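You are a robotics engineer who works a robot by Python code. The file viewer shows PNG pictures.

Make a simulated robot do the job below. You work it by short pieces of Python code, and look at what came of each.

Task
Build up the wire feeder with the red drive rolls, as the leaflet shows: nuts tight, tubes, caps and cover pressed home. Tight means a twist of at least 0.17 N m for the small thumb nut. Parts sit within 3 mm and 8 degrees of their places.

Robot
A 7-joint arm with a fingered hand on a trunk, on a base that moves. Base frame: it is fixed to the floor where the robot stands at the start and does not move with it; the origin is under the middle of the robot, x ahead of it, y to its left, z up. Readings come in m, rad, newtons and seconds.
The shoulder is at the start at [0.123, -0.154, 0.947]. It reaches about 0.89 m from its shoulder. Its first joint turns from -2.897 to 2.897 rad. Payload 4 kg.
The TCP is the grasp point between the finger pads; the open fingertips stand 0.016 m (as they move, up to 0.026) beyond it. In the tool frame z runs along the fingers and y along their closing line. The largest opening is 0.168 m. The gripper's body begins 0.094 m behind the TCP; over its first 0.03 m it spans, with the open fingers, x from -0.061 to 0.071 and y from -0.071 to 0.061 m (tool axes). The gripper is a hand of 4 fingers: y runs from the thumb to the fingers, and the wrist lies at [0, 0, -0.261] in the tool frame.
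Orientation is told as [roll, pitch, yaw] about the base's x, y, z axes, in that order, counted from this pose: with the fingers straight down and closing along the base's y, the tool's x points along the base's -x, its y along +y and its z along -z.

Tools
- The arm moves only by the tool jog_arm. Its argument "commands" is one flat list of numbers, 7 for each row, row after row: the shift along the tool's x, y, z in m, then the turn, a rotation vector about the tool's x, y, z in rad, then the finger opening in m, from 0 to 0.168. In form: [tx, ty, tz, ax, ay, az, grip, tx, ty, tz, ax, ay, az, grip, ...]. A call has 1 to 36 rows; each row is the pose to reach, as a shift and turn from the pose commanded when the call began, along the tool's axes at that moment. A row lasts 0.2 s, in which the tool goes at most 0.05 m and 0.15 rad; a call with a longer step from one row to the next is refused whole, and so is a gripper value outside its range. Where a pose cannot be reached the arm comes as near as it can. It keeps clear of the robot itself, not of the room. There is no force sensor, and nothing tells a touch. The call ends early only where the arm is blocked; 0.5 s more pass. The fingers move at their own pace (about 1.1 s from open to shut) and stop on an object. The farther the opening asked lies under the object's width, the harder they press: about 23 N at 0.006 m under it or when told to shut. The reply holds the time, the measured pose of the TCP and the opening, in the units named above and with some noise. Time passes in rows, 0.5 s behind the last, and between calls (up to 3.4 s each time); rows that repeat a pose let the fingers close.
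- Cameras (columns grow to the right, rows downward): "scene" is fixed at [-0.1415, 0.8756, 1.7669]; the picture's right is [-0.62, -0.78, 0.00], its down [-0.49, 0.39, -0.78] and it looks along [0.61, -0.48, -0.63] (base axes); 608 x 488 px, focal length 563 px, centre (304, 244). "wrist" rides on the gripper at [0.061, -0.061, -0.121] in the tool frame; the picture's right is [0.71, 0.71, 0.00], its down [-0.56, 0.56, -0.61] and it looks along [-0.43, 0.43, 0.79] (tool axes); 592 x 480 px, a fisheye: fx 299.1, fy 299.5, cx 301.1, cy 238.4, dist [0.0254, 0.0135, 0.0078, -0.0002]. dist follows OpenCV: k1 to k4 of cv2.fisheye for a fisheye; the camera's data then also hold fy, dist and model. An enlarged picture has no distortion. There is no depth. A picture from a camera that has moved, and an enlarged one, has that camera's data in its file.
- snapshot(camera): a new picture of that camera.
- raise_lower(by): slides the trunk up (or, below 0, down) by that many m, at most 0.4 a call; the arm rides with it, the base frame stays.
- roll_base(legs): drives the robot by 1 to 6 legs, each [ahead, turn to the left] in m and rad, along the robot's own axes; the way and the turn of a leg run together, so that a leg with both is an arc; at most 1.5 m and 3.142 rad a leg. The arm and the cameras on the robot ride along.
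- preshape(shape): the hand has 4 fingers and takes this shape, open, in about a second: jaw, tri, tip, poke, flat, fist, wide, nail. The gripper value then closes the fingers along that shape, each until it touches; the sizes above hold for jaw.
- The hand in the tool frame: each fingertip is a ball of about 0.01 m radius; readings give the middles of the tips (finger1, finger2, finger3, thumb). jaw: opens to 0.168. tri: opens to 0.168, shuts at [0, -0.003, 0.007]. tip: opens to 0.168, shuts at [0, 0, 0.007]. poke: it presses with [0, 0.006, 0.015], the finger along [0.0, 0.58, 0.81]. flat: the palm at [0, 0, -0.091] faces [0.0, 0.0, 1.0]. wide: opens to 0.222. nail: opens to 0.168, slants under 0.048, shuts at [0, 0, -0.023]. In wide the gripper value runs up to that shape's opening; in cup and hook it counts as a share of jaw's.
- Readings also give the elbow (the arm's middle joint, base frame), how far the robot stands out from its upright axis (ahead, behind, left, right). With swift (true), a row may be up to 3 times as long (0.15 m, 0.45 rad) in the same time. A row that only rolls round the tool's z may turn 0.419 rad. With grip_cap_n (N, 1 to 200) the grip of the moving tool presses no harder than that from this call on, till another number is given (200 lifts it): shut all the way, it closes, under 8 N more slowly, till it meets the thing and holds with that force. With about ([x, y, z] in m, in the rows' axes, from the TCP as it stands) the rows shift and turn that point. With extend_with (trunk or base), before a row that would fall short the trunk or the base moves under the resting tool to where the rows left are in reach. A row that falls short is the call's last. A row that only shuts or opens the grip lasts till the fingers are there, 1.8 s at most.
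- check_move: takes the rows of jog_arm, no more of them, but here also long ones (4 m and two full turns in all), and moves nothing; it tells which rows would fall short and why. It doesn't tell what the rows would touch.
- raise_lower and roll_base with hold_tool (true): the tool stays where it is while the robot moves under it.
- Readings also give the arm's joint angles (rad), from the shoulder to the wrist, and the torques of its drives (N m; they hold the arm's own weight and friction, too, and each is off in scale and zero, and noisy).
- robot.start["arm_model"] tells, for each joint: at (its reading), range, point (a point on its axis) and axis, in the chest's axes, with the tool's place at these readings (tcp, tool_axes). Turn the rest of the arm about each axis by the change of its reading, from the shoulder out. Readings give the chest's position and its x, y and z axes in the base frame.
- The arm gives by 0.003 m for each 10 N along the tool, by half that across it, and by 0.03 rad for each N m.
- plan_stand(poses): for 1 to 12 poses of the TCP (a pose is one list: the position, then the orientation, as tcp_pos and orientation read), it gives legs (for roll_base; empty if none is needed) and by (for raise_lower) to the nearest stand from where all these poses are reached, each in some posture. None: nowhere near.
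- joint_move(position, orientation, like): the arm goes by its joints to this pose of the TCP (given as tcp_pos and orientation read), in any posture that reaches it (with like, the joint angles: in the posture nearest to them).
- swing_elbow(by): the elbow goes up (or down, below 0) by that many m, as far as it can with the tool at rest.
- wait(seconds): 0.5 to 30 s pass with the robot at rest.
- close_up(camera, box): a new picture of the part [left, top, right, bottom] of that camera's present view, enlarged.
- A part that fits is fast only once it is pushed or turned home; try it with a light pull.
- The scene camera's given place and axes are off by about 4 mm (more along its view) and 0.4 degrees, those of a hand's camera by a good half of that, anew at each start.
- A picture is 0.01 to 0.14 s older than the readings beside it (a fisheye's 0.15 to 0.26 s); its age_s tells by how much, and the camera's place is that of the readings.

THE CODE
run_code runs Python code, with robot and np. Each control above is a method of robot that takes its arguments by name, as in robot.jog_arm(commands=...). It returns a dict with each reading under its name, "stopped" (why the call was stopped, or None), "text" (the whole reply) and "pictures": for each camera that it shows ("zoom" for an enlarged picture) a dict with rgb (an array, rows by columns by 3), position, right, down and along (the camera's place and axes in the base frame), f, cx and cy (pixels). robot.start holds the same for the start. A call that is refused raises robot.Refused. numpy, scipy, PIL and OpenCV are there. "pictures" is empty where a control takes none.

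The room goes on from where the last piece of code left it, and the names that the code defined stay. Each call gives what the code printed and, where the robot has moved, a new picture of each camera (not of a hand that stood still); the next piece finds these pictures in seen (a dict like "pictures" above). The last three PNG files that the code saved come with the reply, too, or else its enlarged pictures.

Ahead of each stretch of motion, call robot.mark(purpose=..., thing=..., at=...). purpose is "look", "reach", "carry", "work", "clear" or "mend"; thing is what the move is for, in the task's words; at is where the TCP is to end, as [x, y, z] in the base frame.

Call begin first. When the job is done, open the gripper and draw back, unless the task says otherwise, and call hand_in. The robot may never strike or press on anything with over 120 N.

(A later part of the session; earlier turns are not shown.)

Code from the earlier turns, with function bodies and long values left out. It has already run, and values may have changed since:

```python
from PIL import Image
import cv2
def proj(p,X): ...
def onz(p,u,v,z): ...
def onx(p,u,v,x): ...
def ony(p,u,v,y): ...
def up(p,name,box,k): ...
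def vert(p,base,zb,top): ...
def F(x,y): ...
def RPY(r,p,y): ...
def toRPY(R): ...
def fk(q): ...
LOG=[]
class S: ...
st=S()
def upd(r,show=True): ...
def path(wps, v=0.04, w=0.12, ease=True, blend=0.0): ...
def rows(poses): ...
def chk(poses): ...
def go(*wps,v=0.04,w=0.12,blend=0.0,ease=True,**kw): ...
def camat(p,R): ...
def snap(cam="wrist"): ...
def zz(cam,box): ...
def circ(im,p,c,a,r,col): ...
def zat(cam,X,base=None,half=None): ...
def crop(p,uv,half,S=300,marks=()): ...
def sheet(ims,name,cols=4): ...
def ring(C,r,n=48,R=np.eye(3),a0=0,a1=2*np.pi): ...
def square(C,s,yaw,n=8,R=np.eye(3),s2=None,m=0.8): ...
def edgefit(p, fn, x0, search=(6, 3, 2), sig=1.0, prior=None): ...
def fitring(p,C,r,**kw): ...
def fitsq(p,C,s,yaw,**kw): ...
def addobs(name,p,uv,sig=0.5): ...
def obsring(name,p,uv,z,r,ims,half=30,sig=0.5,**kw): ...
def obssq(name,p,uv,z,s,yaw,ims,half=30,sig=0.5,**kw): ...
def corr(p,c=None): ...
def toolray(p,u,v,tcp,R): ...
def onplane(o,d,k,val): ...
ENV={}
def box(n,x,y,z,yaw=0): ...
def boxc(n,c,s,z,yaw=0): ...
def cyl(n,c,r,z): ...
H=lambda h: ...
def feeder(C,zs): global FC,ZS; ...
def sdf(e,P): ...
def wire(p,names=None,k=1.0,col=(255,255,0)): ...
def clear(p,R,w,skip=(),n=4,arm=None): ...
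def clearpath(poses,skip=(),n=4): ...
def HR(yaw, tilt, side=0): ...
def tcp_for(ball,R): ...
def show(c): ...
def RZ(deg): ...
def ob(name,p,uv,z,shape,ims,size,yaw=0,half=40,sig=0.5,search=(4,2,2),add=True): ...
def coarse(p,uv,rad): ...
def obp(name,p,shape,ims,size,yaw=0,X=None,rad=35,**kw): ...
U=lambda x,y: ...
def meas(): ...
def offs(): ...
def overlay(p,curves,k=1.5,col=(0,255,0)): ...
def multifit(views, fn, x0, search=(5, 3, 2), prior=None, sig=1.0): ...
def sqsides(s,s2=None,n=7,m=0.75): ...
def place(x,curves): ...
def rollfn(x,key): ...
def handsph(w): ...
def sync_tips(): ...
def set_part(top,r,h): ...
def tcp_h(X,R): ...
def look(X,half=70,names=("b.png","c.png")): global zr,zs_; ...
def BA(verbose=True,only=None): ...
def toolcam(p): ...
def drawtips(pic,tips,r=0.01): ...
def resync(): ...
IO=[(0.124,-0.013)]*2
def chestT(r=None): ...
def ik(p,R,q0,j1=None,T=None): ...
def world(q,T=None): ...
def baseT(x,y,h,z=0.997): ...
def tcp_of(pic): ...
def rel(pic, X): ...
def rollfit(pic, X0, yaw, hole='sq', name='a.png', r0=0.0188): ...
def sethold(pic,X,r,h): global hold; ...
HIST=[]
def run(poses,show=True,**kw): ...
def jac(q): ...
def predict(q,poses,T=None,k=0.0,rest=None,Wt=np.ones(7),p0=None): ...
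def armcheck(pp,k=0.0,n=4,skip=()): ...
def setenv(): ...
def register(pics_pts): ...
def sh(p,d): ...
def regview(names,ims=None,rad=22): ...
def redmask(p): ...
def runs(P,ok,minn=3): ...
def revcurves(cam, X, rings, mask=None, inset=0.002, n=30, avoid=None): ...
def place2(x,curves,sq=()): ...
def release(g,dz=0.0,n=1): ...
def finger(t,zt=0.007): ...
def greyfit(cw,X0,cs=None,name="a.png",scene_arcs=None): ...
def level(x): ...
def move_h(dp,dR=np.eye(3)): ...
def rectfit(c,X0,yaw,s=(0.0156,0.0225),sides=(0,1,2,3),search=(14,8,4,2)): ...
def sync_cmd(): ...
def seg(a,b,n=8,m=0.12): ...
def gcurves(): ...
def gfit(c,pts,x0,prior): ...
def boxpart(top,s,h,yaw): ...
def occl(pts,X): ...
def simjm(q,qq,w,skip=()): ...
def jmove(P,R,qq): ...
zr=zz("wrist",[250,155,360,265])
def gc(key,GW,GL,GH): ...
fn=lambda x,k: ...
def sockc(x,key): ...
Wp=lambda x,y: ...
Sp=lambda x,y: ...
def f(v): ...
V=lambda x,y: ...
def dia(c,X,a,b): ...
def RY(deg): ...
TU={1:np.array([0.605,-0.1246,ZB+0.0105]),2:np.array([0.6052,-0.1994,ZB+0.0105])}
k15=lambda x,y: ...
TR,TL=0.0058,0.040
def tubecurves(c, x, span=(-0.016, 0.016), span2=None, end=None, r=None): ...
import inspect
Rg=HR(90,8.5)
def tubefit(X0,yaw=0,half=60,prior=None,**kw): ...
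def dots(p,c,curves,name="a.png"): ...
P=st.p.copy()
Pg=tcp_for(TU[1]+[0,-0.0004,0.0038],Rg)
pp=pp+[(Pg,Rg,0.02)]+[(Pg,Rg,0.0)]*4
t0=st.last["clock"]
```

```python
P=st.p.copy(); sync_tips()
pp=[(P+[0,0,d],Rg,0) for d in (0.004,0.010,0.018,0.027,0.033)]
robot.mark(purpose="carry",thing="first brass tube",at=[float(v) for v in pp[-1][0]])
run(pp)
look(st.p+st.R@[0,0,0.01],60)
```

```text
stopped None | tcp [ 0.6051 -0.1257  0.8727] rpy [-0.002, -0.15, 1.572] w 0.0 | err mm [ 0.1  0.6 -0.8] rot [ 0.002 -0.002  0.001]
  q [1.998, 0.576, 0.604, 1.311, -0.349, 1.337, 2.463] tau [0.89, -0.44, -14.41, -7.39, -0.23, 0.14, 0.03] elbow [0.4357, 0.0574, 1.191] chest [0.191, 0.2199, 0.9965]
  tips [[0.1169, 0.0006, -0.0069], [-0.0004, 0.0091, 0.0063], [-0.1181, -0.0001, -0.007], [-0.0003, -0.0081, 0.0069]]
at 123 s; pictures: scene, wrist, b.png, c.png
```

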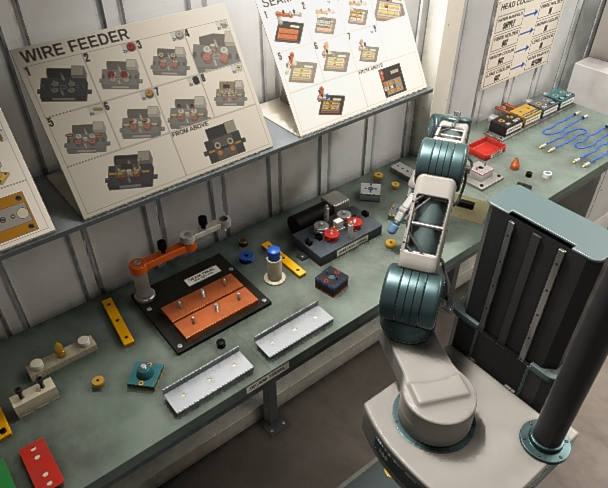

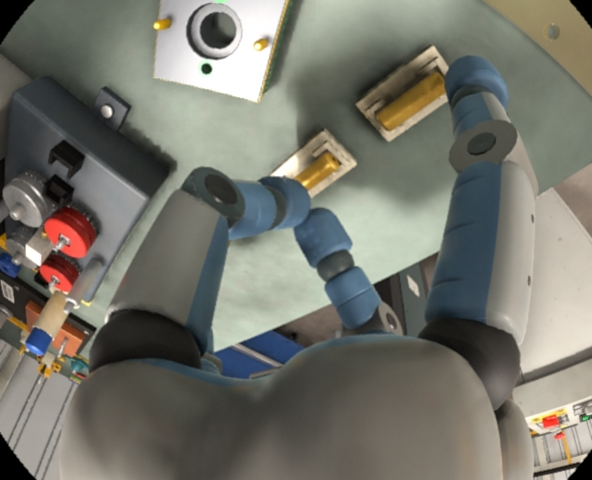

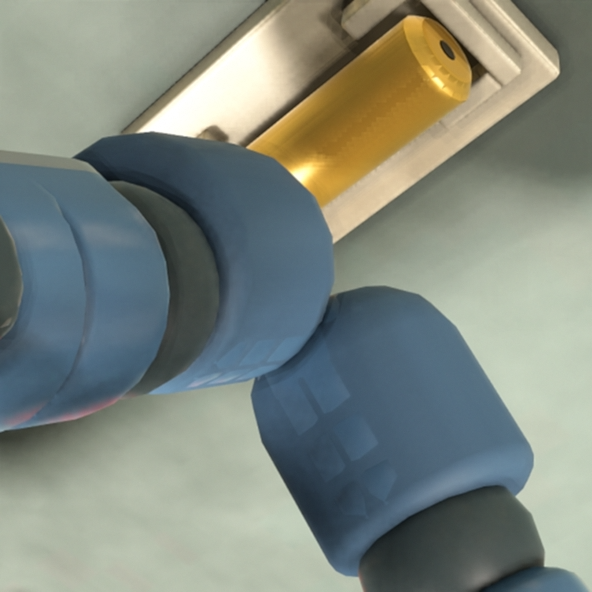

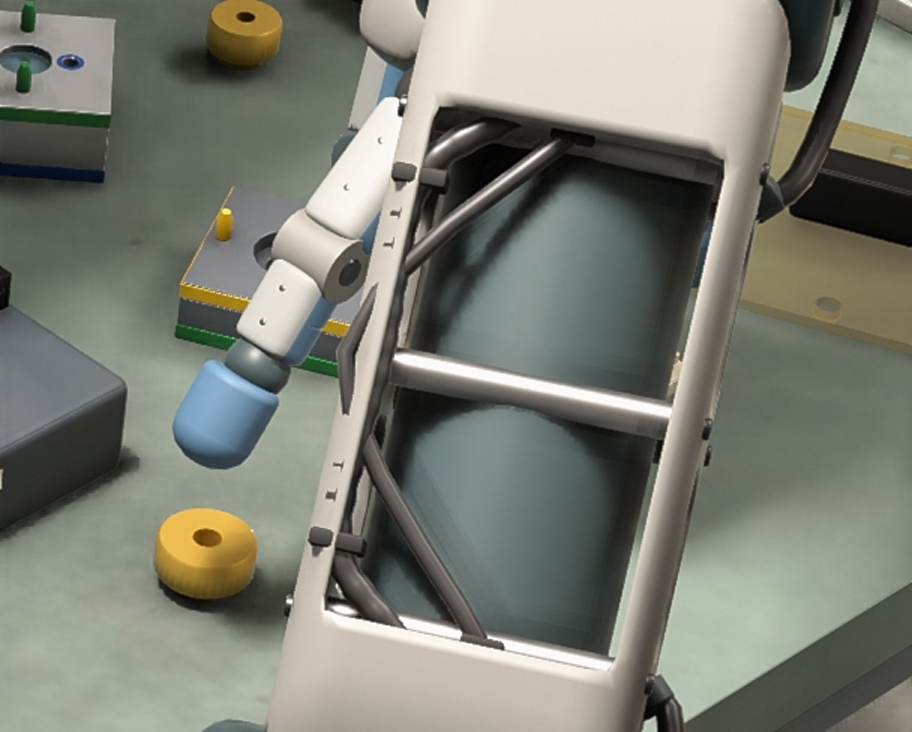

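```python
st.idle=IO
for w in (0.02,0.06,0.1,0.14,0.168):
    print(w,show(clear(st.p,st.R,w,n=5)))
print(robot.start.keys())
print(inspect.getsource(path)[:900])
```

```text
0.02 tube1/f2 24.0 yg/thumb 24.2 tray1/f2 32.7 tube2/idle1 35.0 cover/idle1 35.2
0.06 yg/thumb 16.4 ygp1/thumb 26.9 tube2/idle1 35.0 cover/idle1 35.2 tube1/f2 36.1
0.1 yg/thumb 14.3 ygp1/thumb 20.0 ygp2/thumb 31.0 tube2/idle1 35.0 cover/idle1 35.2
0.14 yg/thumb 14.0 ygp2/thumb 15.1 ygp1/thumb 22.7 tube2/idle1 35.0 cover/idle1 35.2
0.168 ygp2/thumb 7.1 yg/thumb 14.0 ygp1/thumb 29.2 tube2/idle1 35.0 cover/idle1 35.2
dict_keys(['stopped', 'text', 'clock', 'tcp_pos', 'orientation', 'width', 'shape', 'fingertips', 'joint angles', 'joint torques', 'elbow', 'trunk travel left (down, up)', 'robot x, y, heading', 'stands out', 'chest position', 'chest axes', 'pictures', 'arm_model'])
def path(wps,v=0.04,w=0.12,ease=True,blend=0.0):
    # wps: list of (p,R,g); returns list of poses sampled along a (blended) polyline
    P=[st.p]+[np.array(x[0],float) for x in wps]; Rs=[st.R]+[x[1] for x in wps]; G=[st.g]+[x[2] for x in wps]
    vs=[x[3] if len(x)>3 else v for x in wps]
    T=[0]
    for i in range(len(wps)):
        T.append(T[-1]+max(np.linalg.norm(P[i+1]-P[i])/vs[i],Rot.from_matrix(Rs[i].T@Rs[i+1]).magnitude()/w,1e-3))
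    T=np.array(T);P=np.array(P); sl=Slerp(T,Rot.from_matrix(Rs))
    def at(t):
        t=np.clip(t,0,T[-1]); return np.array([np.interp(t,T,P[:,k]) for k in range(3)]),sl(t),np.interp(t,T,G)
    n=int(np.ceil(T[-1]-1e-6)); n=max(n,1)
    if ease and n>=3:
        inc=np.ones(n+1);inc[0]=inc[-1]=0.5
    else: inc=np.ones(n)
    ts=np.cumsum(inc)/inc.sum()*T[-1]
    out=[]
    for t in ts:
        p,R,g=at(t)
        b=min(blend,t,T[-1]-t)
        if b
at 123 s; pictures: none, as the robot has not moved
```

```python
P=st.p+[0,0,0.011]
robot.mark(purpose="mend",thing="first brass tube",at=[float(v) for v in P])
run([(P,Rg,0.03)],show=False,grip_cap_n=5)
r=robot.preshape(shape="nail"); st.g=0.168; upd(r)
r=run([(P,Rg,0.022)])
w=snap(); Image.fromarray(w["rgb"]).save("a.png")
```

```text
stopped None | tcp [ 0.6053 -0.1241  0.8847] rpy [-0.002, -0.15, 1.572] w 0.1682 | err mm [0.3 2.2 0.2] rot [ 0.002 -0.002  0.001]
  q [2.011, 0.565, 0.597, 1.286, -0.407, 1.368, 2.517] tau [0.19, -0.39, -14.89, -7.04, -0.11, 0.08, -0.03] elbow [0.4353, 0.0592, 1.1939] chest [0.191, 0.2199, 0.9965]
  tips [[0.124, 0.0003, -0.0121], [-0.0009, 0.0913, 0.0081], [-0.1245, 0.0003, -0.0132], [0.0004, -0.0932, 0.0076]]
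stopped None | tcp [ 0.6053 -0.1241  0.8847] rpy [-0.002, -0.15, 1.572] w 0.0227 | err mm [0.3 2.2 0.2] rot [ 0.002 -0.002  0.001]
  q [2.011, 0.565, 0.597, 1.286, -0.405, 1.368, 2.517] tau [0.5, -0.47, -14.94, -7.13, -0.14, 0.07, -0.02] elbow [0.4353, 0.0592, 1.1939] chest [0.191, 0.2199, 0.9965]
  tips [[0.119, -0.0003, -0.0078], [-0.0006, 0.0207, -0.0248], [-0.1192, 0.0, -0.0079], [0.0006, -0.018, -0.0245]]
at 128 s; pictures: scene, wrist, a.png
```

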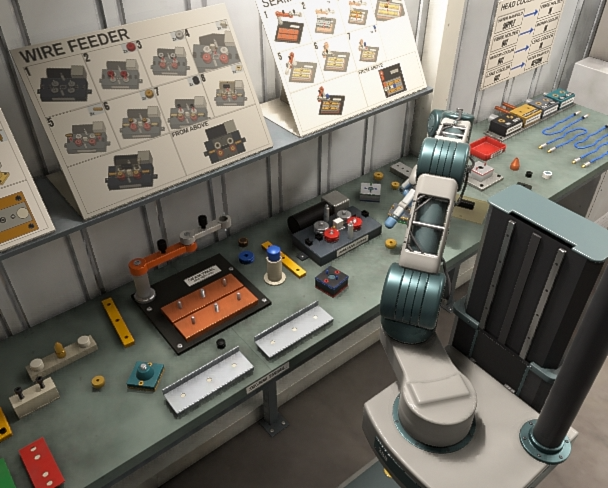

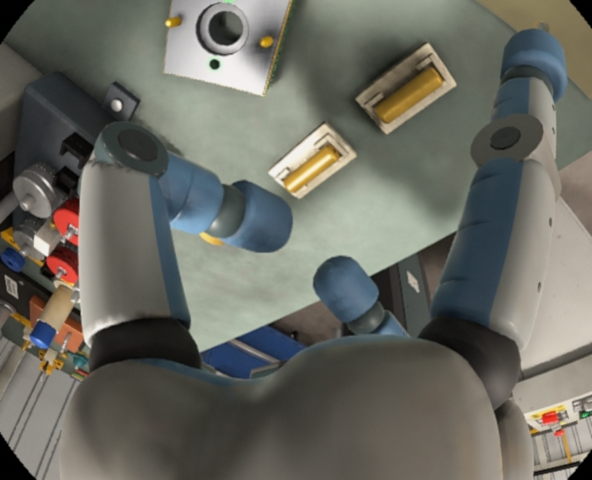

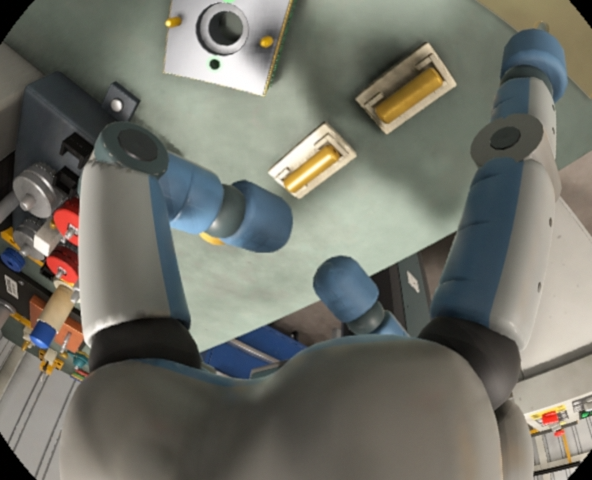

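```python
r=robot.snapshot(camera="wrist"); print({k:r[k] for k in r if k in("fingertips","width","clock")}); print(r["text"][:300])
p=zz("wrist",[200,150,400,350]); Image.fromarray(p["rgb"]).save("a.png")
p=zz("wrist",[305,245,395,335]); Image.fromarray(p["rgb"]).save("b.png")
p=zz("wrist",[215,170,305,260]); Image.fromarray(p["rgb"]).save("c.png")
print(robot.start["arm_model"].keys() if hasattr(robot.start["arm_model"],"keys") else "")
```

```text
{}
taken
dict_keys(['at', 'range', 'point', 'axis', 'slides', 'tcp', 'tool_axes'])
at 128 s; pictures: a.png, b.png, c.png
```

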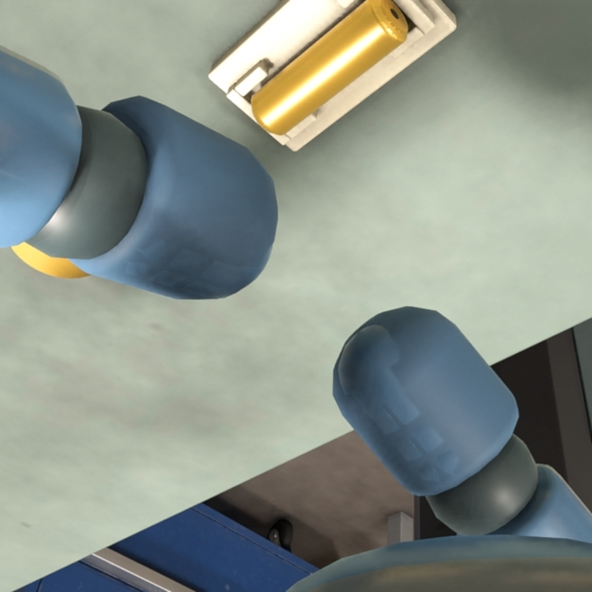

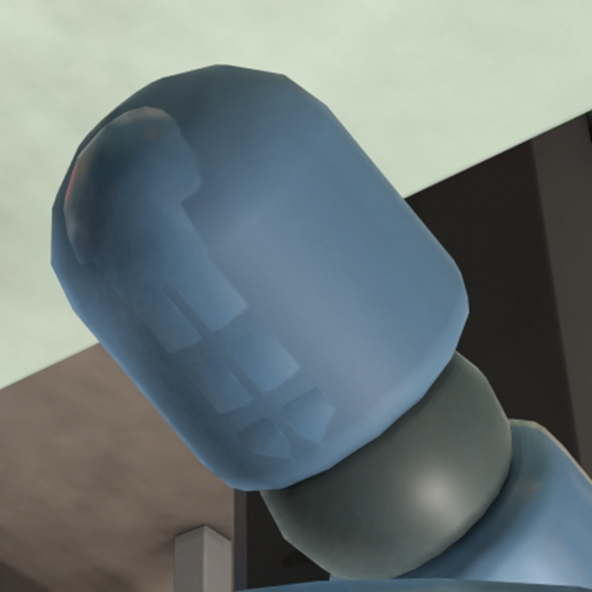

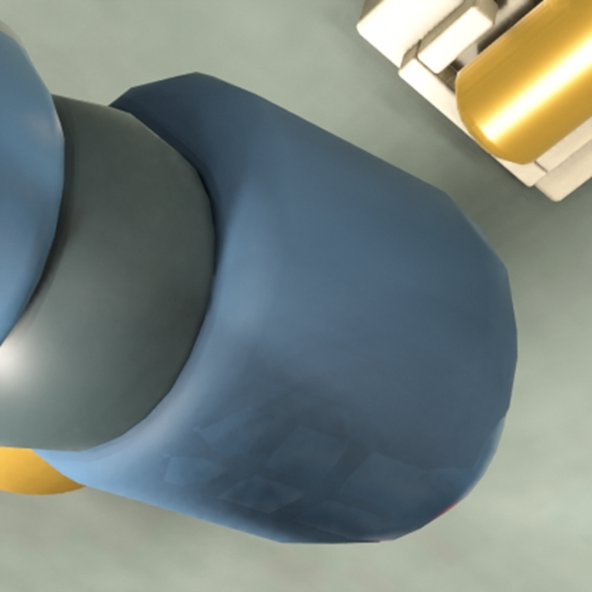

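```python
for L in LOG[:30]:
    print(L["clock"],L["tcp_pos"],L["orientation"],L["width"],L["fingertips"],L["joint torques"])
print(robot.start["text"][:3000])
```

```text
0.9 [0.4182, -0.264, 1.0619] [0.001, 0.0, 0.001] 0.1678 [[0.1201, 0.0004, -0.0086], [0.0006, 0.093, 0.0069], [-0.1206, 0.0001, -0.0085], [-0.0005, -0.0926, 0.007]] [0.6, -0.44, -8.02, -7.14, 0.05, 0.05, -0.03]
2.6 [0.5005, -0.1298, 1.0405] [0.0, -0.351, -0.003] 0.0736 [[0.1237, 0.0004, -0.013], [0.0002, 0.0478, 0.007], [-0.1242, -0.0002, -0.0134], [-0.0003, -0.0463, 0.0064]] [0.61, -1.0, -15.9, -6.52, 0.31, -0.3, -0.02]
4.3 [0.5319, -0.0276, 0.88] [0.001, -0.176, -0.309] 0.0635 [[0.1237, 0.0004, -0.013], [-0.0007, 0.0397, 0.0065], [-0.1242, -0.0002, -0.0134], [0.0007, -0.0408, 0.0059]] [-0.16, 0.17, -18.73, -6.25, 0.24, 0.12, -0.08]
5.2 [0.5323, -0.028, 0.8799] [0.001, -0.174, -0.311] 0.0635 [[0.1237, 0.0004, -0.013], [-0.0007, 0.0397, 0.0065], [-0.1242, -0.0002, -0.0134], [0.0007, -0.0408, 0.0059]] [0.51, -0.34, -18.72, -6.56, 0.18, 0.06, -0.04]
8.4 [0.5682, 0.0614, 0.8498] [0.001, -0.157, 1.172] 0.058 [[0.1237, 0.0004, -0.013], [-0.0002, 0.0389, 0.0063], [-0.1242, -0.0002, -0.0134], [0.0004, -0.0395, 0.007]] [0.48, -0.43, -18.63, -6.51, 0.13, -0.27, -0.01]
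10.6 [0.5665, 0.0567, 0.8397] [0.001, -0.155, 1.128] 0.0432 [[0.1151, -0.0009, -0.0058], [0.0002, 0.0249, 0.0039], [-0.109, 0.0001, 0.0004], [-0.0006, -0.0263, 0.004]] [-1.04, -0.98, -17.04, -5.8, 0.08, -0.76, -0.12]
11.1 [0.5658, 0.0588, 0.84] [0.001, -0.156, 1.128] 0.0432 [[0.1153, 0.0001, -0.0057], [0.0002, 0.0249, 0.0039], [-0.107, -0.0004, -0.0001], [-0.0006, -0.0263, 0.004]] [-0.12, -1.03, -16.27, -5.46, -0.13, -0.48, -0.12]
12.4 [0.5676, 0.0595, 0.8827] [0.002, -0.158, 1.134] 0.0431 [[0.1077, 0.0004, -0.0001], [0.0002, 0.0249, 0.0039], [-0.0975, 0.0002, 0.005], [-0.0006, -0.0263, 0.004]] [0.74, -0.42, -18.83, -6.88, 0.03, -0.21, -0.02]
12.9 [0.5676, 0.0592, 0.8826] [0.002, -0.158, 1.134] 0.0431 [[0.1077, 0.0004, -0.0001], [0.0002, 0.0249, 0.0039], [-0.0975, 0.0002, 0.005], [-0.0006, -0.0263, 0.004]] [0.67, -0.48, -18.78, -7.22, 0.11, -0.27, -0.03]
13.4 [0.5677, 0.0592, 0.8826] [0.002, -0.158, 1.134] 0.0431 [[0.1077, 0.0004, -0.0001], [0.0002, 0.0249, 0.0039], [-0.0975, 0.0002, 0.005], [-0.0006, -0.0263, 0.004]] [0.49, -0.27, -18.76, -7.11, 0.09, -0.28, -0.03]
16.4 [0.7065, 0.0184, 0.9041] [-0.003, -0.159, -0.148] 0.0431 [[0.1077, 0.0004, -0.0001], [0.0002, 0.0249, 0.0039], [-0.0975, 0.0002, 0.005], [-0.0006, -0.0263, 0.004]] [0.79, -0.59, -19.76, -7.28, 0.15, -0.18, -0.11]
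17.8 [0.7066, 0.0167, 0.8802] [0.002, -0.155, -0.148] 0.0429 [[0.1077, 0.0004, -0.0001], [0.0002, 0.0249, 0.0039], [-0.0975, 0.0002, 0.005], [-0.0006, -0.0263, 0.004]] [1.22, -0.42, -19.08, -7.68, 0.16, -0.07, 0.0]
18.9 [0.7052, 0.0169, 0.879] [0.002, -0.157, -0.148] 0.0472 [[0.1077, 0.0004, -0.0001], [-0.0007, 0.0283, 0.0053], [-0.0975, 0.0002, 0.005], [-0.0005, -0.0284, 0.0036]] [0.39, -0.16, -19.0, -6.65, 0.2, 0.03, -0.03]
20.8 [0.5992, -0.0502, 0.9611] [-0.001, -0.162, -0.177] 0.0566 [[0.1246, -0.0002, -0.0117], [-0.0005, 0.037, 0.0068], [-0.1242, -0.0002, -0.0133], [-0.0002, -0.0369, 0.0057]] [0.09, 0.01, -17.61, -6.67, 0.26, -0.11, -0.07]
24.6 [0.5997, -0.0476, 0.9614] [-0.001, -0.16, -0.174] 0.0564 [[0.1246, -0.0002, -0.0117], [-0.0003, 0.0373, 0.0073], [-0.1242, -0.0002, -0.0133], [-0.0002, -0.0369, 0.0057]] [0.75, -0.63, -15.99, -6.42, 0.14, 0.02, -0.01]
26.6 [0.6353, -0.2694, 0.9514] [0.036, 0.071, -0.868] 0.058 [[0.1246, -0.0002, -0.0117], [-0.0003, 0.0373, 0.0073], [-0.1242, -0.0002, -0.0133], [-0.0003, -0.0381, 0.0073]] [0.51, -0.08, -14.38, -6.7, 0.04, 0.1, 0.01]
32.5 [0.632, -0.2733, 0.9514] [0.036, 0.075, -0.881] 0.058 [[0.1246, -0.0002, -0.0117], [-0.0003, 0.0373, 0.0073], [-0.1242, -0.0002, -0.0133], [-0.0003, -0.0381, 0.0073]] [0.5, -0.12, -14.42, -6.47, -0.13, 0.06, -0.06]
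36.0 [0.6316, -0.2725, 0.9523] [0.039, 0.073, -0.884] 0.0582 [[0.1246, -0.0002, -0.0117], [-0.0003, 0.0373, 0.0073], [-0.1242, -0.0002, -0.0133], [-0.0003, -0.0381, 0.0073]] [0.24, -0.69, -11.49, -7.52, 0.07, 0.25, -0.05]
51.3 [0.6322, -0.2796, 0.9509] [0.039, 0.075, -0.878] 0.0582 [[0.1246, -0.0002, -0.0117], [-0.0003, 0.0373, 0.0073], [-0.1242, -0.0002, -0.0133], [-0.0003, -0.0381, 0.0073]] [0.41, -0.14, -9.31, -7.05, 0.02, 0.09, -0.06]
53.8 [0.7914, -0.4233, 0.869] [0.042, 0.168, -1.22] 0.0563 [[0.1246, -0.0002, -0.0117], [-0.0003, 0.0373, 0.0073], [-0.1242, -0.0002, -0.0133], [0.0004, -0.0369, 0.0061]] [0.38, -0.14, -16.09, -6.6, -0.14, -0.08, -0.06]
56.6 [0.8067, -0.4212, 0.8392] [0.041, 0.163, -1.225] 0.0353 [[0.1133, -0.0005, -0.0042], [-0.0004, 0.0272, 0.0064], [-0.1174, 0.0004, -0.0084], [-0.0005, -0.0248, 0.0061]] [-0.91, -0.83, -16.43, -6.63, -0.44, 0.05, -0.1]
60.8 [0.6562, 0.0815, 0.946] [0.046, 0.167, -2.555] 0.0348 [[0.0984, 0.0008, 0.0044], [-0.0006, 0.0255, 0.0054], [-0.0977, -0.0004, 0.0047], [-0.0005, -0.0248, 0.0061]] [-0.16, 0.12, -13.91, -8.0, 0.02, -0.46, -0.01]
62.3 [0.7086, 0.0958, 0.9066] [0.046, 0.167, -2.562] 0.0348 [[0.0984, 0.0008, 0.0044], [-0.0006, 0.0255, 0.0054], [-0.0977, -0.0004, 0.0047], [-0.0005, -0.0248, 0.0061]] [0.45, -0.78, -16.22, -8.34, 0.14, -0.37, 0.02]
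63.8 [0.708, 0.0977, 0.8804] [0.045, 0.167, -2.555] 0.0354 [[0.0984, 0.0008, 0.0044], [-0.0005, 0.0274, 0.006], [-0.0977, -0.0004, 0.0047], [-0.0005, -0.0248, 0.0061]] [0.04, -0.4, -16.57, -8.02, -0.11, -0.54, -0.02]
65.5 [0.708, 0.0984, 0.8789] [0.045, 0.167, -2.553] 0.0553 [[0.1227, -0.0005, -0.0119], [-0.0001, 0.0353, 0.0057], [-0.1248, 0.0001, -0.0119], [0.0001, -0.0363, 0.0058]] [0.38, -0.41, -15.62, -7.58, 0.07, -0.3, -0.02]
67.7 [0.5904, 0.098, 0.8569] [0.0, 0.292, -2.865] 0.0489 [[0.1236, -0.0002, -0.0132], [0.0003, 0.034, 0.007], [-0.1241, 0.0001, -0.0129], [-0.0006, -0.0343, 0.0072]] [0.5, -0.11, -12.21, -7.02, 0.09, -0.55, -0.01]
69.5 [0.5894, 0.1, 0.8383] [-0.003, 0.293, -2.862] 0.0332 [[0.1236, -0.0002, -0.0132], [0.0004, 0.0268, 0.0075], [-0.1241, 0.0001, -0.0129], [-0.0009, -0.0275, 0.0068]] [0.85, 0.11, -11.02, -6.12, 0.39, -0.18, -0.05]
70.8 [0.5865, 0.0963, 0.9152] [-0.001, 0.293, -2.862] 0.0349 [[0.1026, 0.0004, 0.0021], [0.0, 0.0261, 0.0058], [-0.1047, 0.0, 0.0008], [0.0002, -0.0263, 0.0062]] [1.11, -0.83, -11.17, -8.19, 0.27, -0.51, -0.07]
73.1 [0.7428, 0.0161, 0.9055] [0.002, 0.315, -2.966] 0.0356 [[0.0973, 0.0002, 0.0043], [0.0, 0.0261, 0.0058], [-0.0978, -0.0002, 0.0042], [-0.0008, -0.0255, 0.0057]] [-0.05, -0.64, -14.79, -8.33, 0.2, -0.73, 0.04]
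74.5 [0.7422, 0.0159, 0.8817] [0.003, 0.329, -2.968] 0.0358 [[0.0973, 0.0002, 0.0043], [0.0, 0.0261, 0.0058], [-0.0978, -0.0002, 0.0042], [-0.0008, -0.0255, 0.0057]] [0.16, 0.05, -14.86, -7.54, 0.1, -0.41, -0.02]
clock: 0.0
tcp_pos: [0.4182, -0.264, 1.062]
orientation: [0.001, 0.0, 0.001]
width: 0.1678
shape: jaw
fingertips: [[0.0927, -0.0003, 0.0072], [0.0006, 0.093, 0.0069], [-0.0929, -0.0005, 0.0071], [-0.0005, -0.0926, 0.007]]
joint angles: [1.183, -0.667, 0.033, 1.538, -0.742, 1.571, -1.346]
joint torques: [0.55, -0.16, -8.21, -7.08, 0.04, 0.02, -0.03]
elbow: [0.1631, -0.1735, 1.2858]
trunk travel left (down, up): [-0.51, 0.08]
robot x, y, heading: [0.0025, -0.0048, 0.001]
stands out: [0.523, 0.255, 0.267, 0.369]
chest position: [0.0002, -0.0, 1.0259]
chest axes: [[1.0, 0.0, 0.0], [0.0, 1.0, 0.0001], [0.0, -0.0001, 1.0]]
at 128 s; pictures: none, as the robot has not moved
```

```python
st.tip=(0.0202,-0.0245); st.idle=IO
w=snap(); pv,Rv=tcp_of(w); c=corr(w)
P,r,N=handsph(0.022); im=cv2.resize(w["rgb"],None,fx=2,fy=2,interpolation=cv2.INTER_CUBIC)
for X,rr,n in zip(P@Rv.T+pv,r,N):
    if n in("f2","thumb","idle1"):
        u,v=proj(c,X)[0]; d=np.linalg.norm(X-c["position"]); cv2.circle(im,(int(2*u),int(2*v)),int(2*299*np.arcsin(min(1,rr/d))),(255,255,0),1)
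Image.fromarray(im).save("a.png")
for k in ["ygp1","ygp2","yg","cover","coverh","nutA","torch","torchfoot","torch2","ybar","gb"]: print(k,ENV[k])
skip=("bench","tray1","tube1")
for yaw in (80,85,90,95,100,105):
    for side in (0,3,-3):
        R=HR(yaw,0,side); Pn=TU[1]+[0,0,0.007]-R[:,2]*(-0.0245)
        print(yaw,side,show(clear(Pn,R,0.022,skip,4)))
```

```text
ygp1 ('cyl', array([ 0.673 , -0.157 ,  0.8368]), array([0.003 , 0.0175]), 0)
ygp2 ('cyl', array([ 0.711 , -0.135 ,  0.8368]), array([0.003 , 0.0175]), 0)
yg ('box', array([ 0.692 , -0.148 ,  0.8308]), array([0.029 , 0.029 , 0.0115]), np.float64(0.4886921905584123))
cover ('box', array([ 0.604, -0.328,  0.822]), array([0.063 , 0.06  , 0.0015]), np.float64(0.4363323129985824))
coverh ('box', array([ 0.604 , -0.328 ,  0.8315]), array([0.023, 0.007, 0.011]), np.float64(0.4363323129985824))
nutA ('cyl', array([ 0.6164, -0.0337,  0.8283]), array([0.015, 0.009]), 0)
torch ('cyl', array([0.7098, 0.2807, 0.8493]), array([0.018, 0.03 ]), 0)
torchfoot ('cyl', array([0.7098, 0.2807, 0.8213]), array([0.027, 0.002]), 0)
torch2 ('cyl', array([0.7098, 0.2807, 0.8673]), array([0.016, 0.048]), 0)
ybar ('box', array([0.7535, 0.2235, 0.8245]), array([0.0815, 0.0115, 0.004 ]), 0)
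gb ('box', array([ 0.826 , -0.16  ,  0.8395]), array([0.028, 0.028, 0.019]), np.float64(0.7330382858376184))
80 0 yg/thumb -3.6 nutA/idle3 -2.2 ygp1/thumb 3.6 tray2/idle1 9.1
80 3 yg/thumb -6.3 nutA/idle3 -2.2 ygp1/thumb 3.1 tray2/idle1 9.1
80 -3 nutA/idle3 -2.3 yg/thumb -1.0 ygp1/thumb 4.9 tray2/idle1 9.1
85 0 nutA/idle3 -2.4 yg/thumb -2.2 cover/idle1 5.5 tube2/idle1 7.8
85 3 yg/thumb -4.4 nutA/idle3 -2.4 cover/idle1 5.6 tube2/idle1 7.7
85 -3 nutA/idle3 -2.3 yg/thumb 0.2 cover/idle1 5.3 tube2/idle1 7.9
90 0 nutA/idle3 -0.3 yg/thumb 0.5 cover/idle1 0.9 tube2/idle1 7.7
90 3 yg/thumb -2.2 nutA/idle3 -0.4 cover/idle1 1.1 tube2/idle1 7.7
90 -3 nutA/idle3 -0.1 cover/idle1 0.8 yg/thumb 2.5 tube2/idle1 7.7
95 0 cover/idle1 -2.9 yg/thumb 2.8 nutA/idle3 4.5 tube2/idle1 7.7
95 3 cover/idle1 -2.7 yg/thumb -0.9 nutA/idle3 4.2 tube2/idle1 7.8
95 -3 cover/idle1 -3.1 nutA/idle3 4.7 yg/thumb 5.4 tube2/idle1 7.7
100 0 cover/idle1 -6.0 yg/thumb 5.1 tray2/idle1 9.0 tube2/idle1 10.8
100 3 cover/idle1 -5.9 yg/thumb 1.6 tray2/idle1 9.0 nutA/idle3 10.6
100 -3 cover/idle1 -6.2 yg/thumb 8.7 tray2/idle1 9.0 tube2/idle1 10.6
105 0 cover/idle1 -7.1 yg/thumb 8.8 tray2/idle1 12.3 tube2/idle1 16.7
105 3 cover/idle1 -7.4 yg/thumb 5.9 tray2/idle1 12.3 tube2/idle1 16.9
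105 -3 cover/idle1 -6.7 yg/thumb 12.0 tray2/idle1 12.3 tube2/idle1 16.4
at 128 s; pictures: a.png
```

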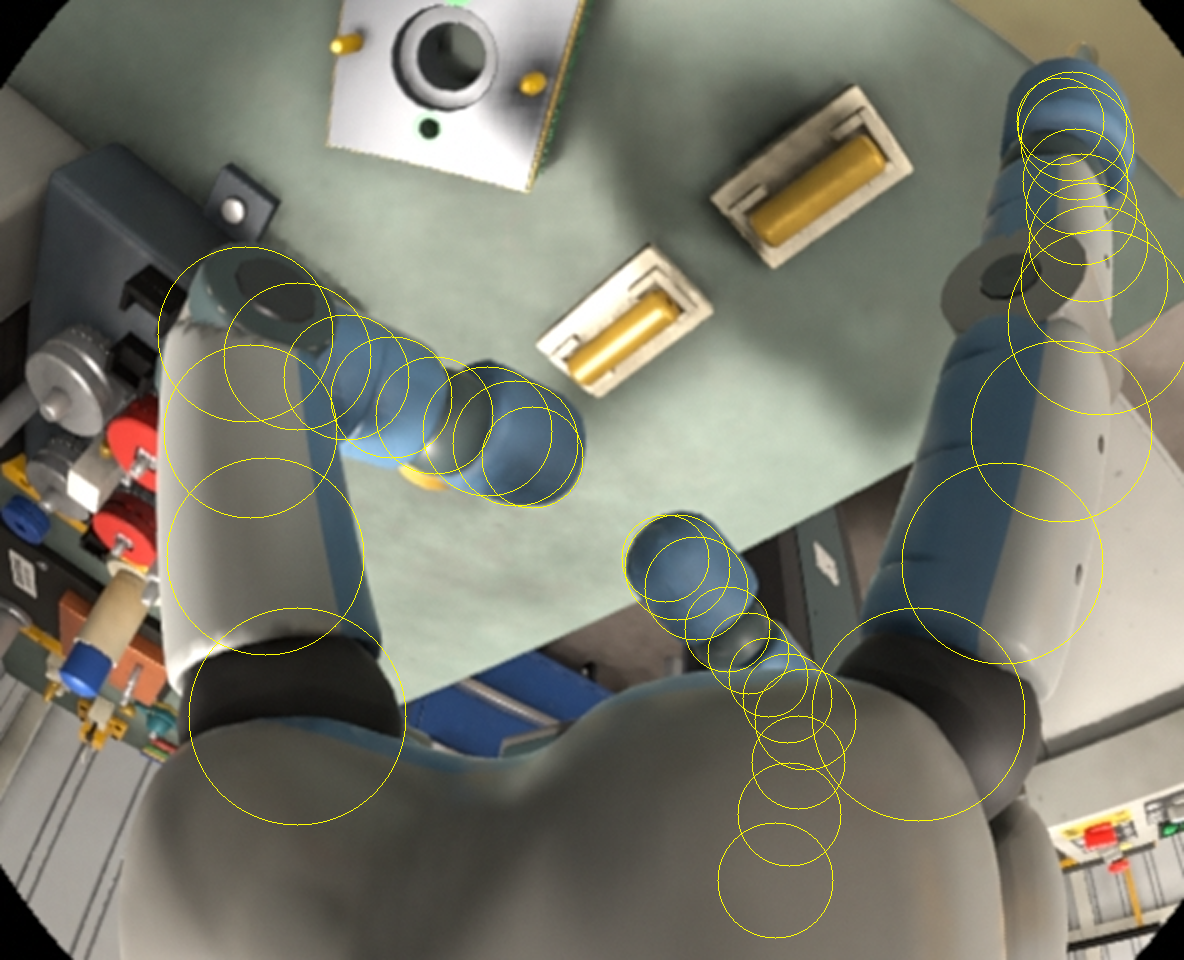

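```python
Rn=HR(91.5,0,-1)
def tcp_nail(mid,R): return np.array(mid,float)+R[:,2]*0.0245
Pn=tcp_nail(TU[1]+[0,0,0.0045],Rn); print(Pn)
pp=path([(Pn+[0,0,0.035],Rn,0.022,0.025),(Pn+[0,0,0.010],Rn,0.022,0.014),(Pn,Rn,0.022,0.006)],w=0.08)
print([float(np.round(p[2],4)) for p,R,g in pp])
print(show(clearpath(pp[:-2],("bench",),n=6)), show(clear(Pn+[0,0,0.004],Rn,0.022,("bench",),5)))
if chk(pp):
    robot.mark(purpose="mend",thing="first brass tube",at=[float(v) for v in Pn])
    run(pp)
    look(TU[1],70)
```

```text
[ 0.6054 -0.1249  0.8098]
[0.8752, 0.8565, 0.8401, 0.8277, 0.8178, 0.8125, 0.8098]
cover/idle1 2.0 nutA/idle3 4.4 tube1/f2 5.5 yg/thumb 6.0 tray1/f2 7.8 tube2/idle1 11.0 cover/idle1 0.1 nutA/idle3 2.0 yg/thumb 3.0 tube1/f2 4.3 tray1/f2 4.4
7 rows: every row is in reach
fingertips at the last pose, as now bent (base frame): [[0.608, -0.244, 0.818], [0.584, -0.125, 0.834], [0.602, -0.006, 0.818], [0.623, -0.124, 0.835]]
stopped None | tcp [ 0.605  -0.1248  0.813 ] rpy [-0.021, -0.001, 1.596] w 0.0229 | err mm [-0.4  0.1  3.2] rot [ 0.001 -0.004 -0.001]
  q [1.861, 0.667, 0.585, 1.548, -0.035, 0.998, 2.18] tau [0.49, -0.75, -10.56, -4.73, -0.08, 0.14, 0.04] elbow [0.4529, 0.0858, 1.1942] chest [0.1906, 0.2201, 0.9967]
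  tips [[0.1263, -0.0003, -0.015], [0.0006, 0.0205, -0.023], [-0.1258, -0.0004, -0.0138], [-0.0004, -0.0209, -0.0232]]
at 130 s; pictures: scene, wrist, b.png, c.png
```

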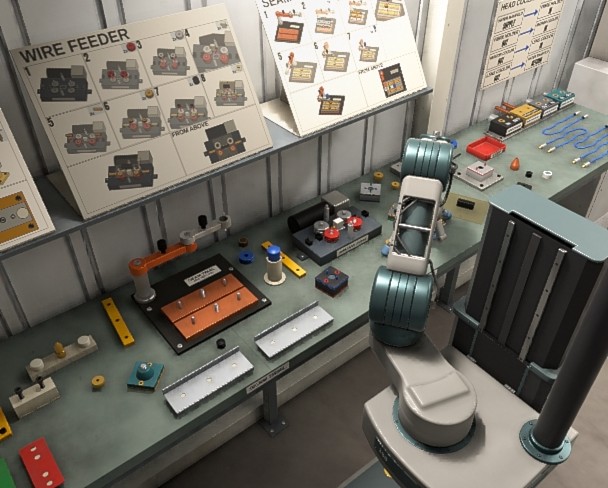

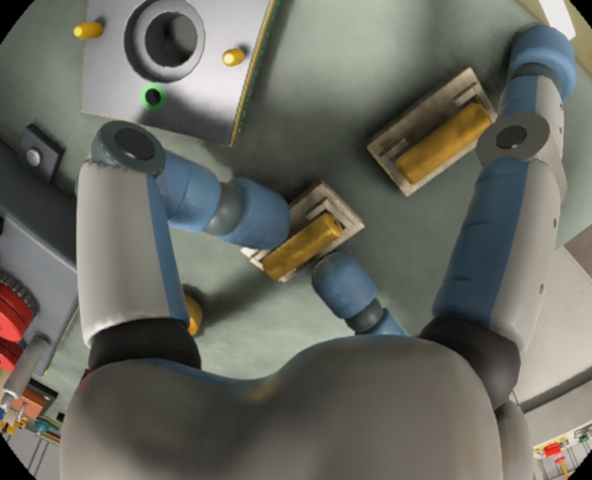

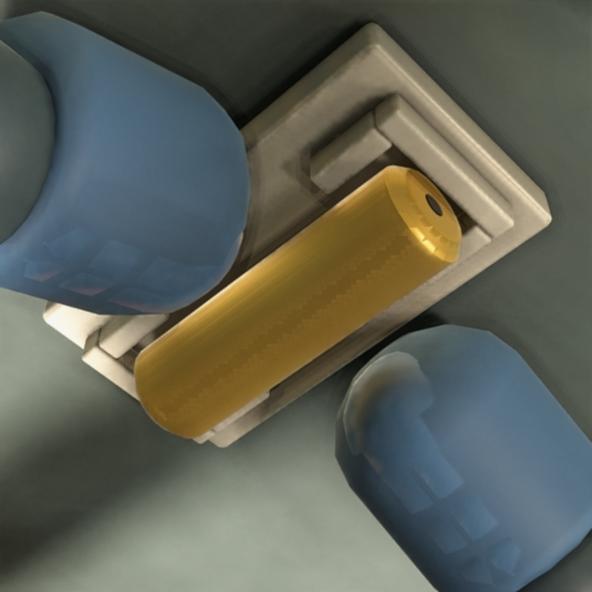

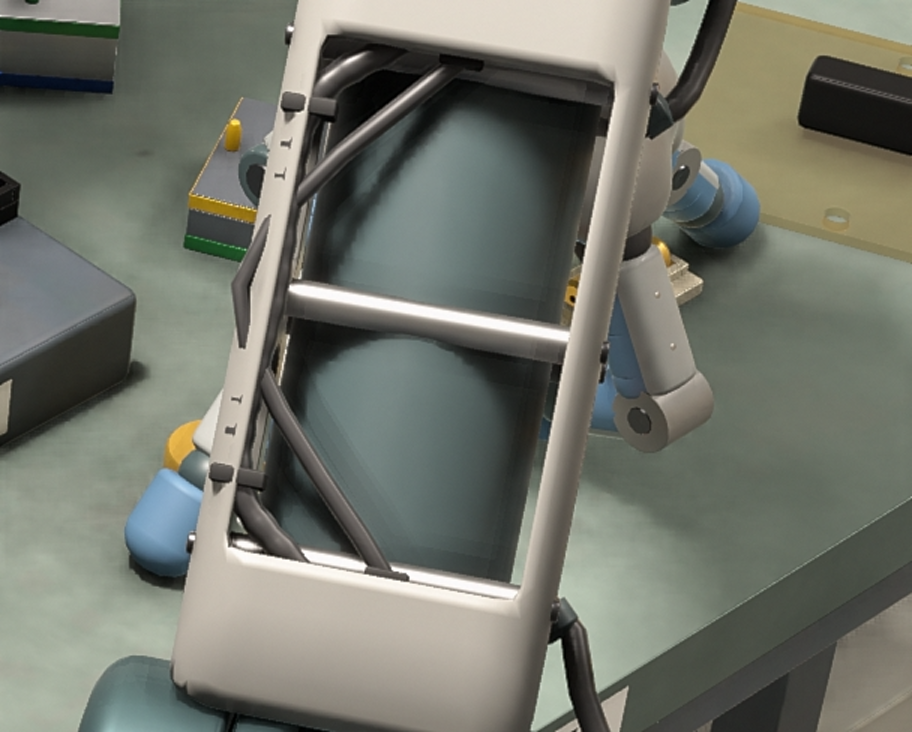

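```python
def tubefit(uv_bore,X0,half=70,yaw=0,pitch=0,prior=None,pic=None,**kw):
    p=pic if pic is not None else zr; c=corr(p); X0=np.array(X0,float)
    ax=RZ(np.degrees(yaw))@np.array([0,np.cos(pitch),np.sin(pitch)]); e=np.sign((c["position"]-X0)@ax)
    Bg=X0+e*TL/2*ax; B=np.ravel(onz(c,uv_bore[0],uv_bore[1],Bg[2]))
    x,er=multifit([(c,0,1.0)],lambda x,k: tubecurves(c,x,**kw),np.r_[B-e*TL/2*ax,yaw,pitch],search=(6,4,3,2),prior=prior or [0,0,300,0,300])
    pv,Rv=tcp_of(p); dots(p,c,tubecurves(c,x,**kw)); h=Rv.T@(x[:3]-pv)
    print("tube",x,"res",round(er,2),"in tool",h,"dv",st.p-pv); return x,h
x,h=tubefit((434,204),TU[1],span=(-0.016,0.016))
```

```text
tube [ 0.6042 -0.1234  0.8302 -0.0026 -0.0002] res 0.27 in tool [-0.0012  0.0004 -0.0182] dv [ 0.0004 -0.0004 -0.0023]
at 130 s; pictures: a.png
```

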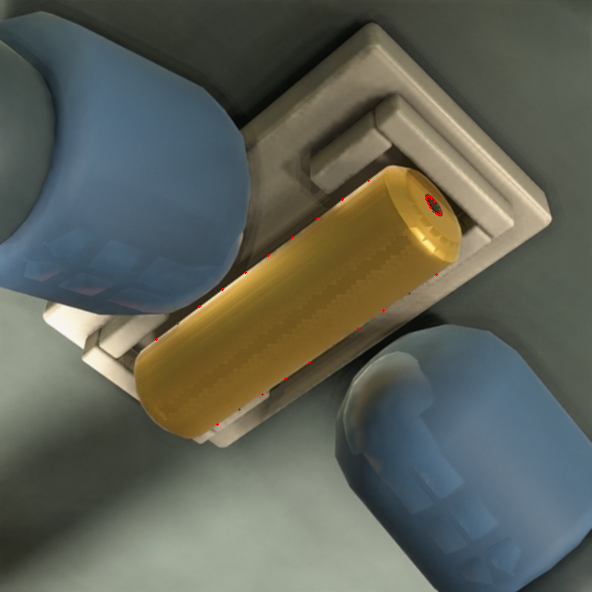

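```python
P=st.p+[0,0,-0.002]
pp=[(P,Rn,0.022)]+[(P,Rn,0.0)]*3
robot.mark(purpose="mend",thing="first brass tube",at=[float(v) for v in P])
t0=st.last["clock"]; run(pp,grip_cap_n=5); print(len(pp),st.last["clock"]-t0)
look(TU[1],70)
```

```text
stopped None | tcp [ 0.6058 -0.127   0.813 ] rpy [-0.023, -0.001, 1.592] w 0.0126 | err mm [ 0.4 -2.1  5.2] rot [ 0.001 -0.006 -0.005]
  q [1.861, 0.667, 0.585, 1.546, -0.037, 0.998, 2.18] tau [-0.45, -0.78, -9.48, -3.75, -0.19, -0.2, -0.02] elbow [0.4483, 0.0864, 1.2011] chest [0.191, 0.2214, 0.9982]
  tips [[0.1264, -0.0002, -0.0141], [0.0001, 0.0195, -0.022], [-0.1258, -0.0004, -0.0138], [-0.0004, -0.0125, -0.0241]]
4 5.800000000000011
at 137 s; pictures: scene, wrist, b.png, c.png
```

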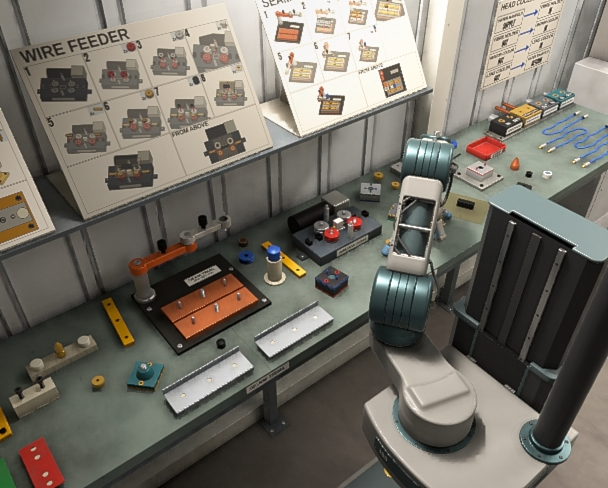

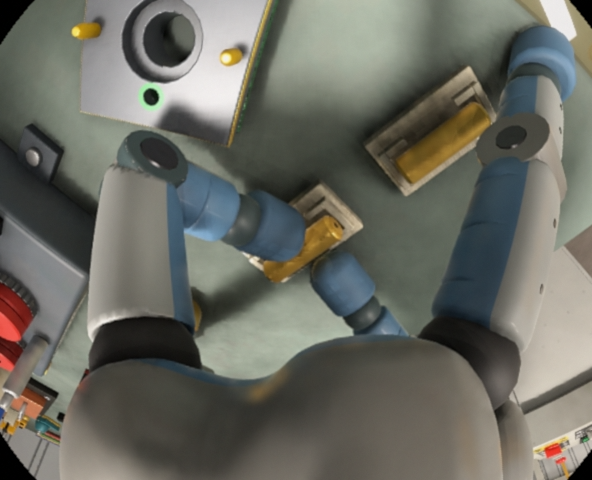

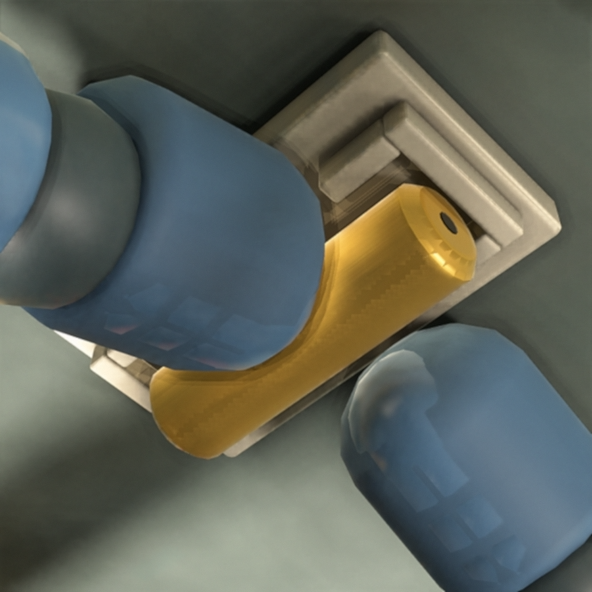

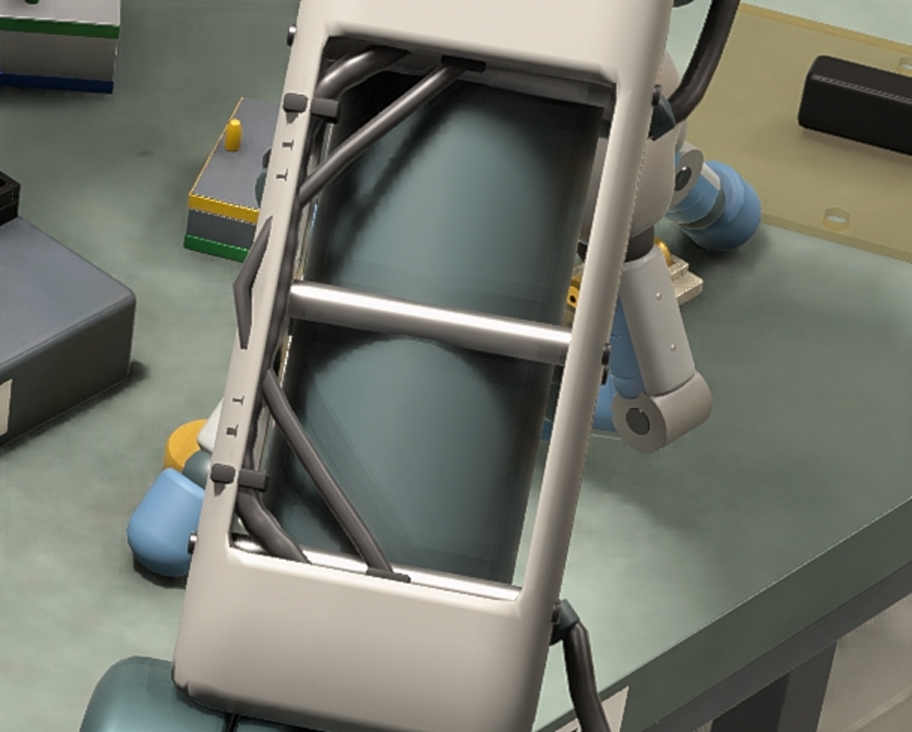

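```python
P=st.p.copy(); P[2]=0.8152
pp=[(st.p+[0,0,0.004],Rn,0.0),(P,Rn,0.0),(P,Rn,0.0),(P,Rn,0.0)]
robot.mark(purpose="mend",thing="first brass tube",at=[float(v) for v in P])
t0=st.last["clock"]; run(pp); print(len(pp),st.last["clock"]-t0)
look(TU[1],70)
```

```text
stopped None | tcp [ 0.605  -0.1255  0.8191] rpy [-0.021, -0.001, 1.594] w 0.0079 | err mm [-0.4 -0.6  3.9] rot [ 0.001 -0.004 -0.003]
  q [1.859, 0.667, 0.574, 1.543, -0.031, 1.012, 2.18] tau [0.99, -0.3, -11.32, -5.59, 0.08, 0.04, -0.04] elbow [0.4477, 0.0921, 1.2] chest [0.1914, 0.2213, 0.9982]
  tips [[0.1204, -0.0003, -0.0087], [0.0007, 0.0139, -0.0259], [-0.1189, 0.001, -0.0089], [0.0002, -0.0102, -0.025]]
4 2.8000000000000114
at 139 s; pictures: scene, wrist, b.png, c.png
```

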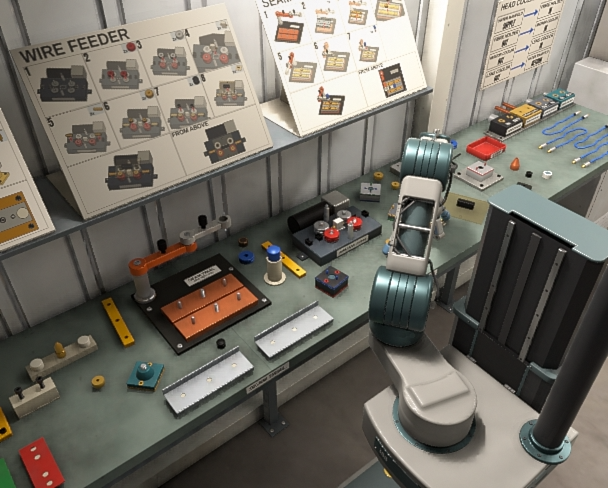

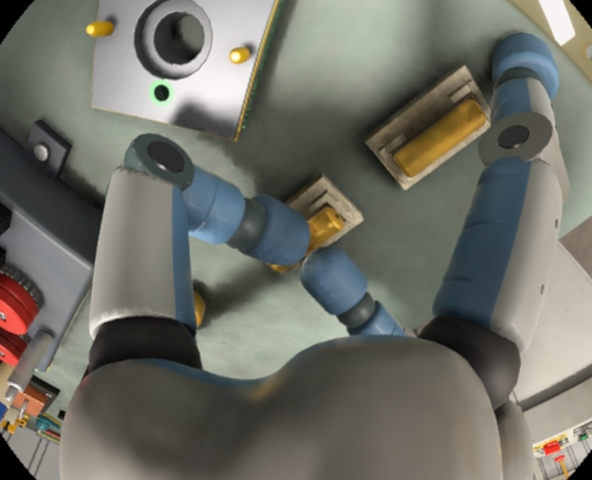

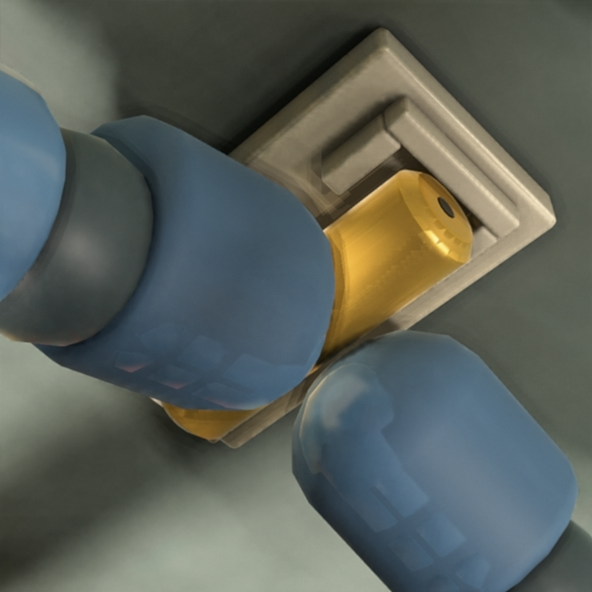

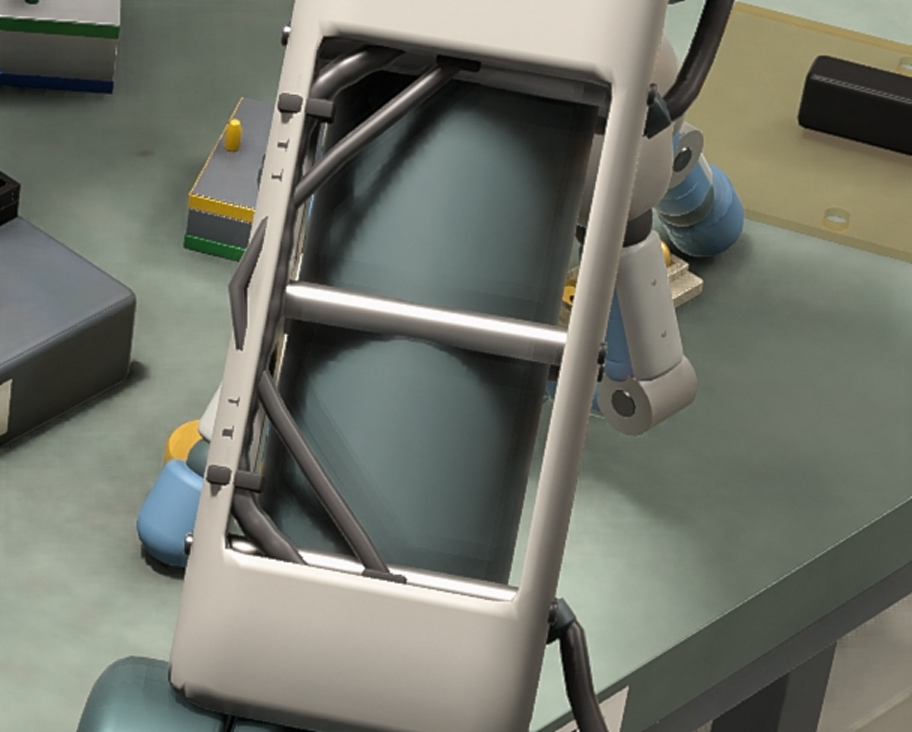

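```python
x,h=tubefit((446,207),TU[1],span=(-0.016,-0.008),span2=(-0.016,-0.006),prior=[0,0,100,300,300])
c=corr(zr)
for uv in [(382,28),(556,218),(232,448)]: print(onz(c,*uv,0.8238))
p=zz("wrist",[270,215,350,295]); Image.fromarray(p["rgb"]).save("b.png")
```

```text
tube [ 0.6031 -0.1247  0.8301  0.0005  0.0001] res 0.34 in tool [-0.001   0.0024 -0.0112] dv [-0.0003  0.0007 -0.0038]
[ 0.6208 -0.1516  0.8238]
[ 0.5898 -0.1508  0.8238]
[ 0.5892 -0.0982  0.8238]
at 139 s; pictures: a.png, b.png
```

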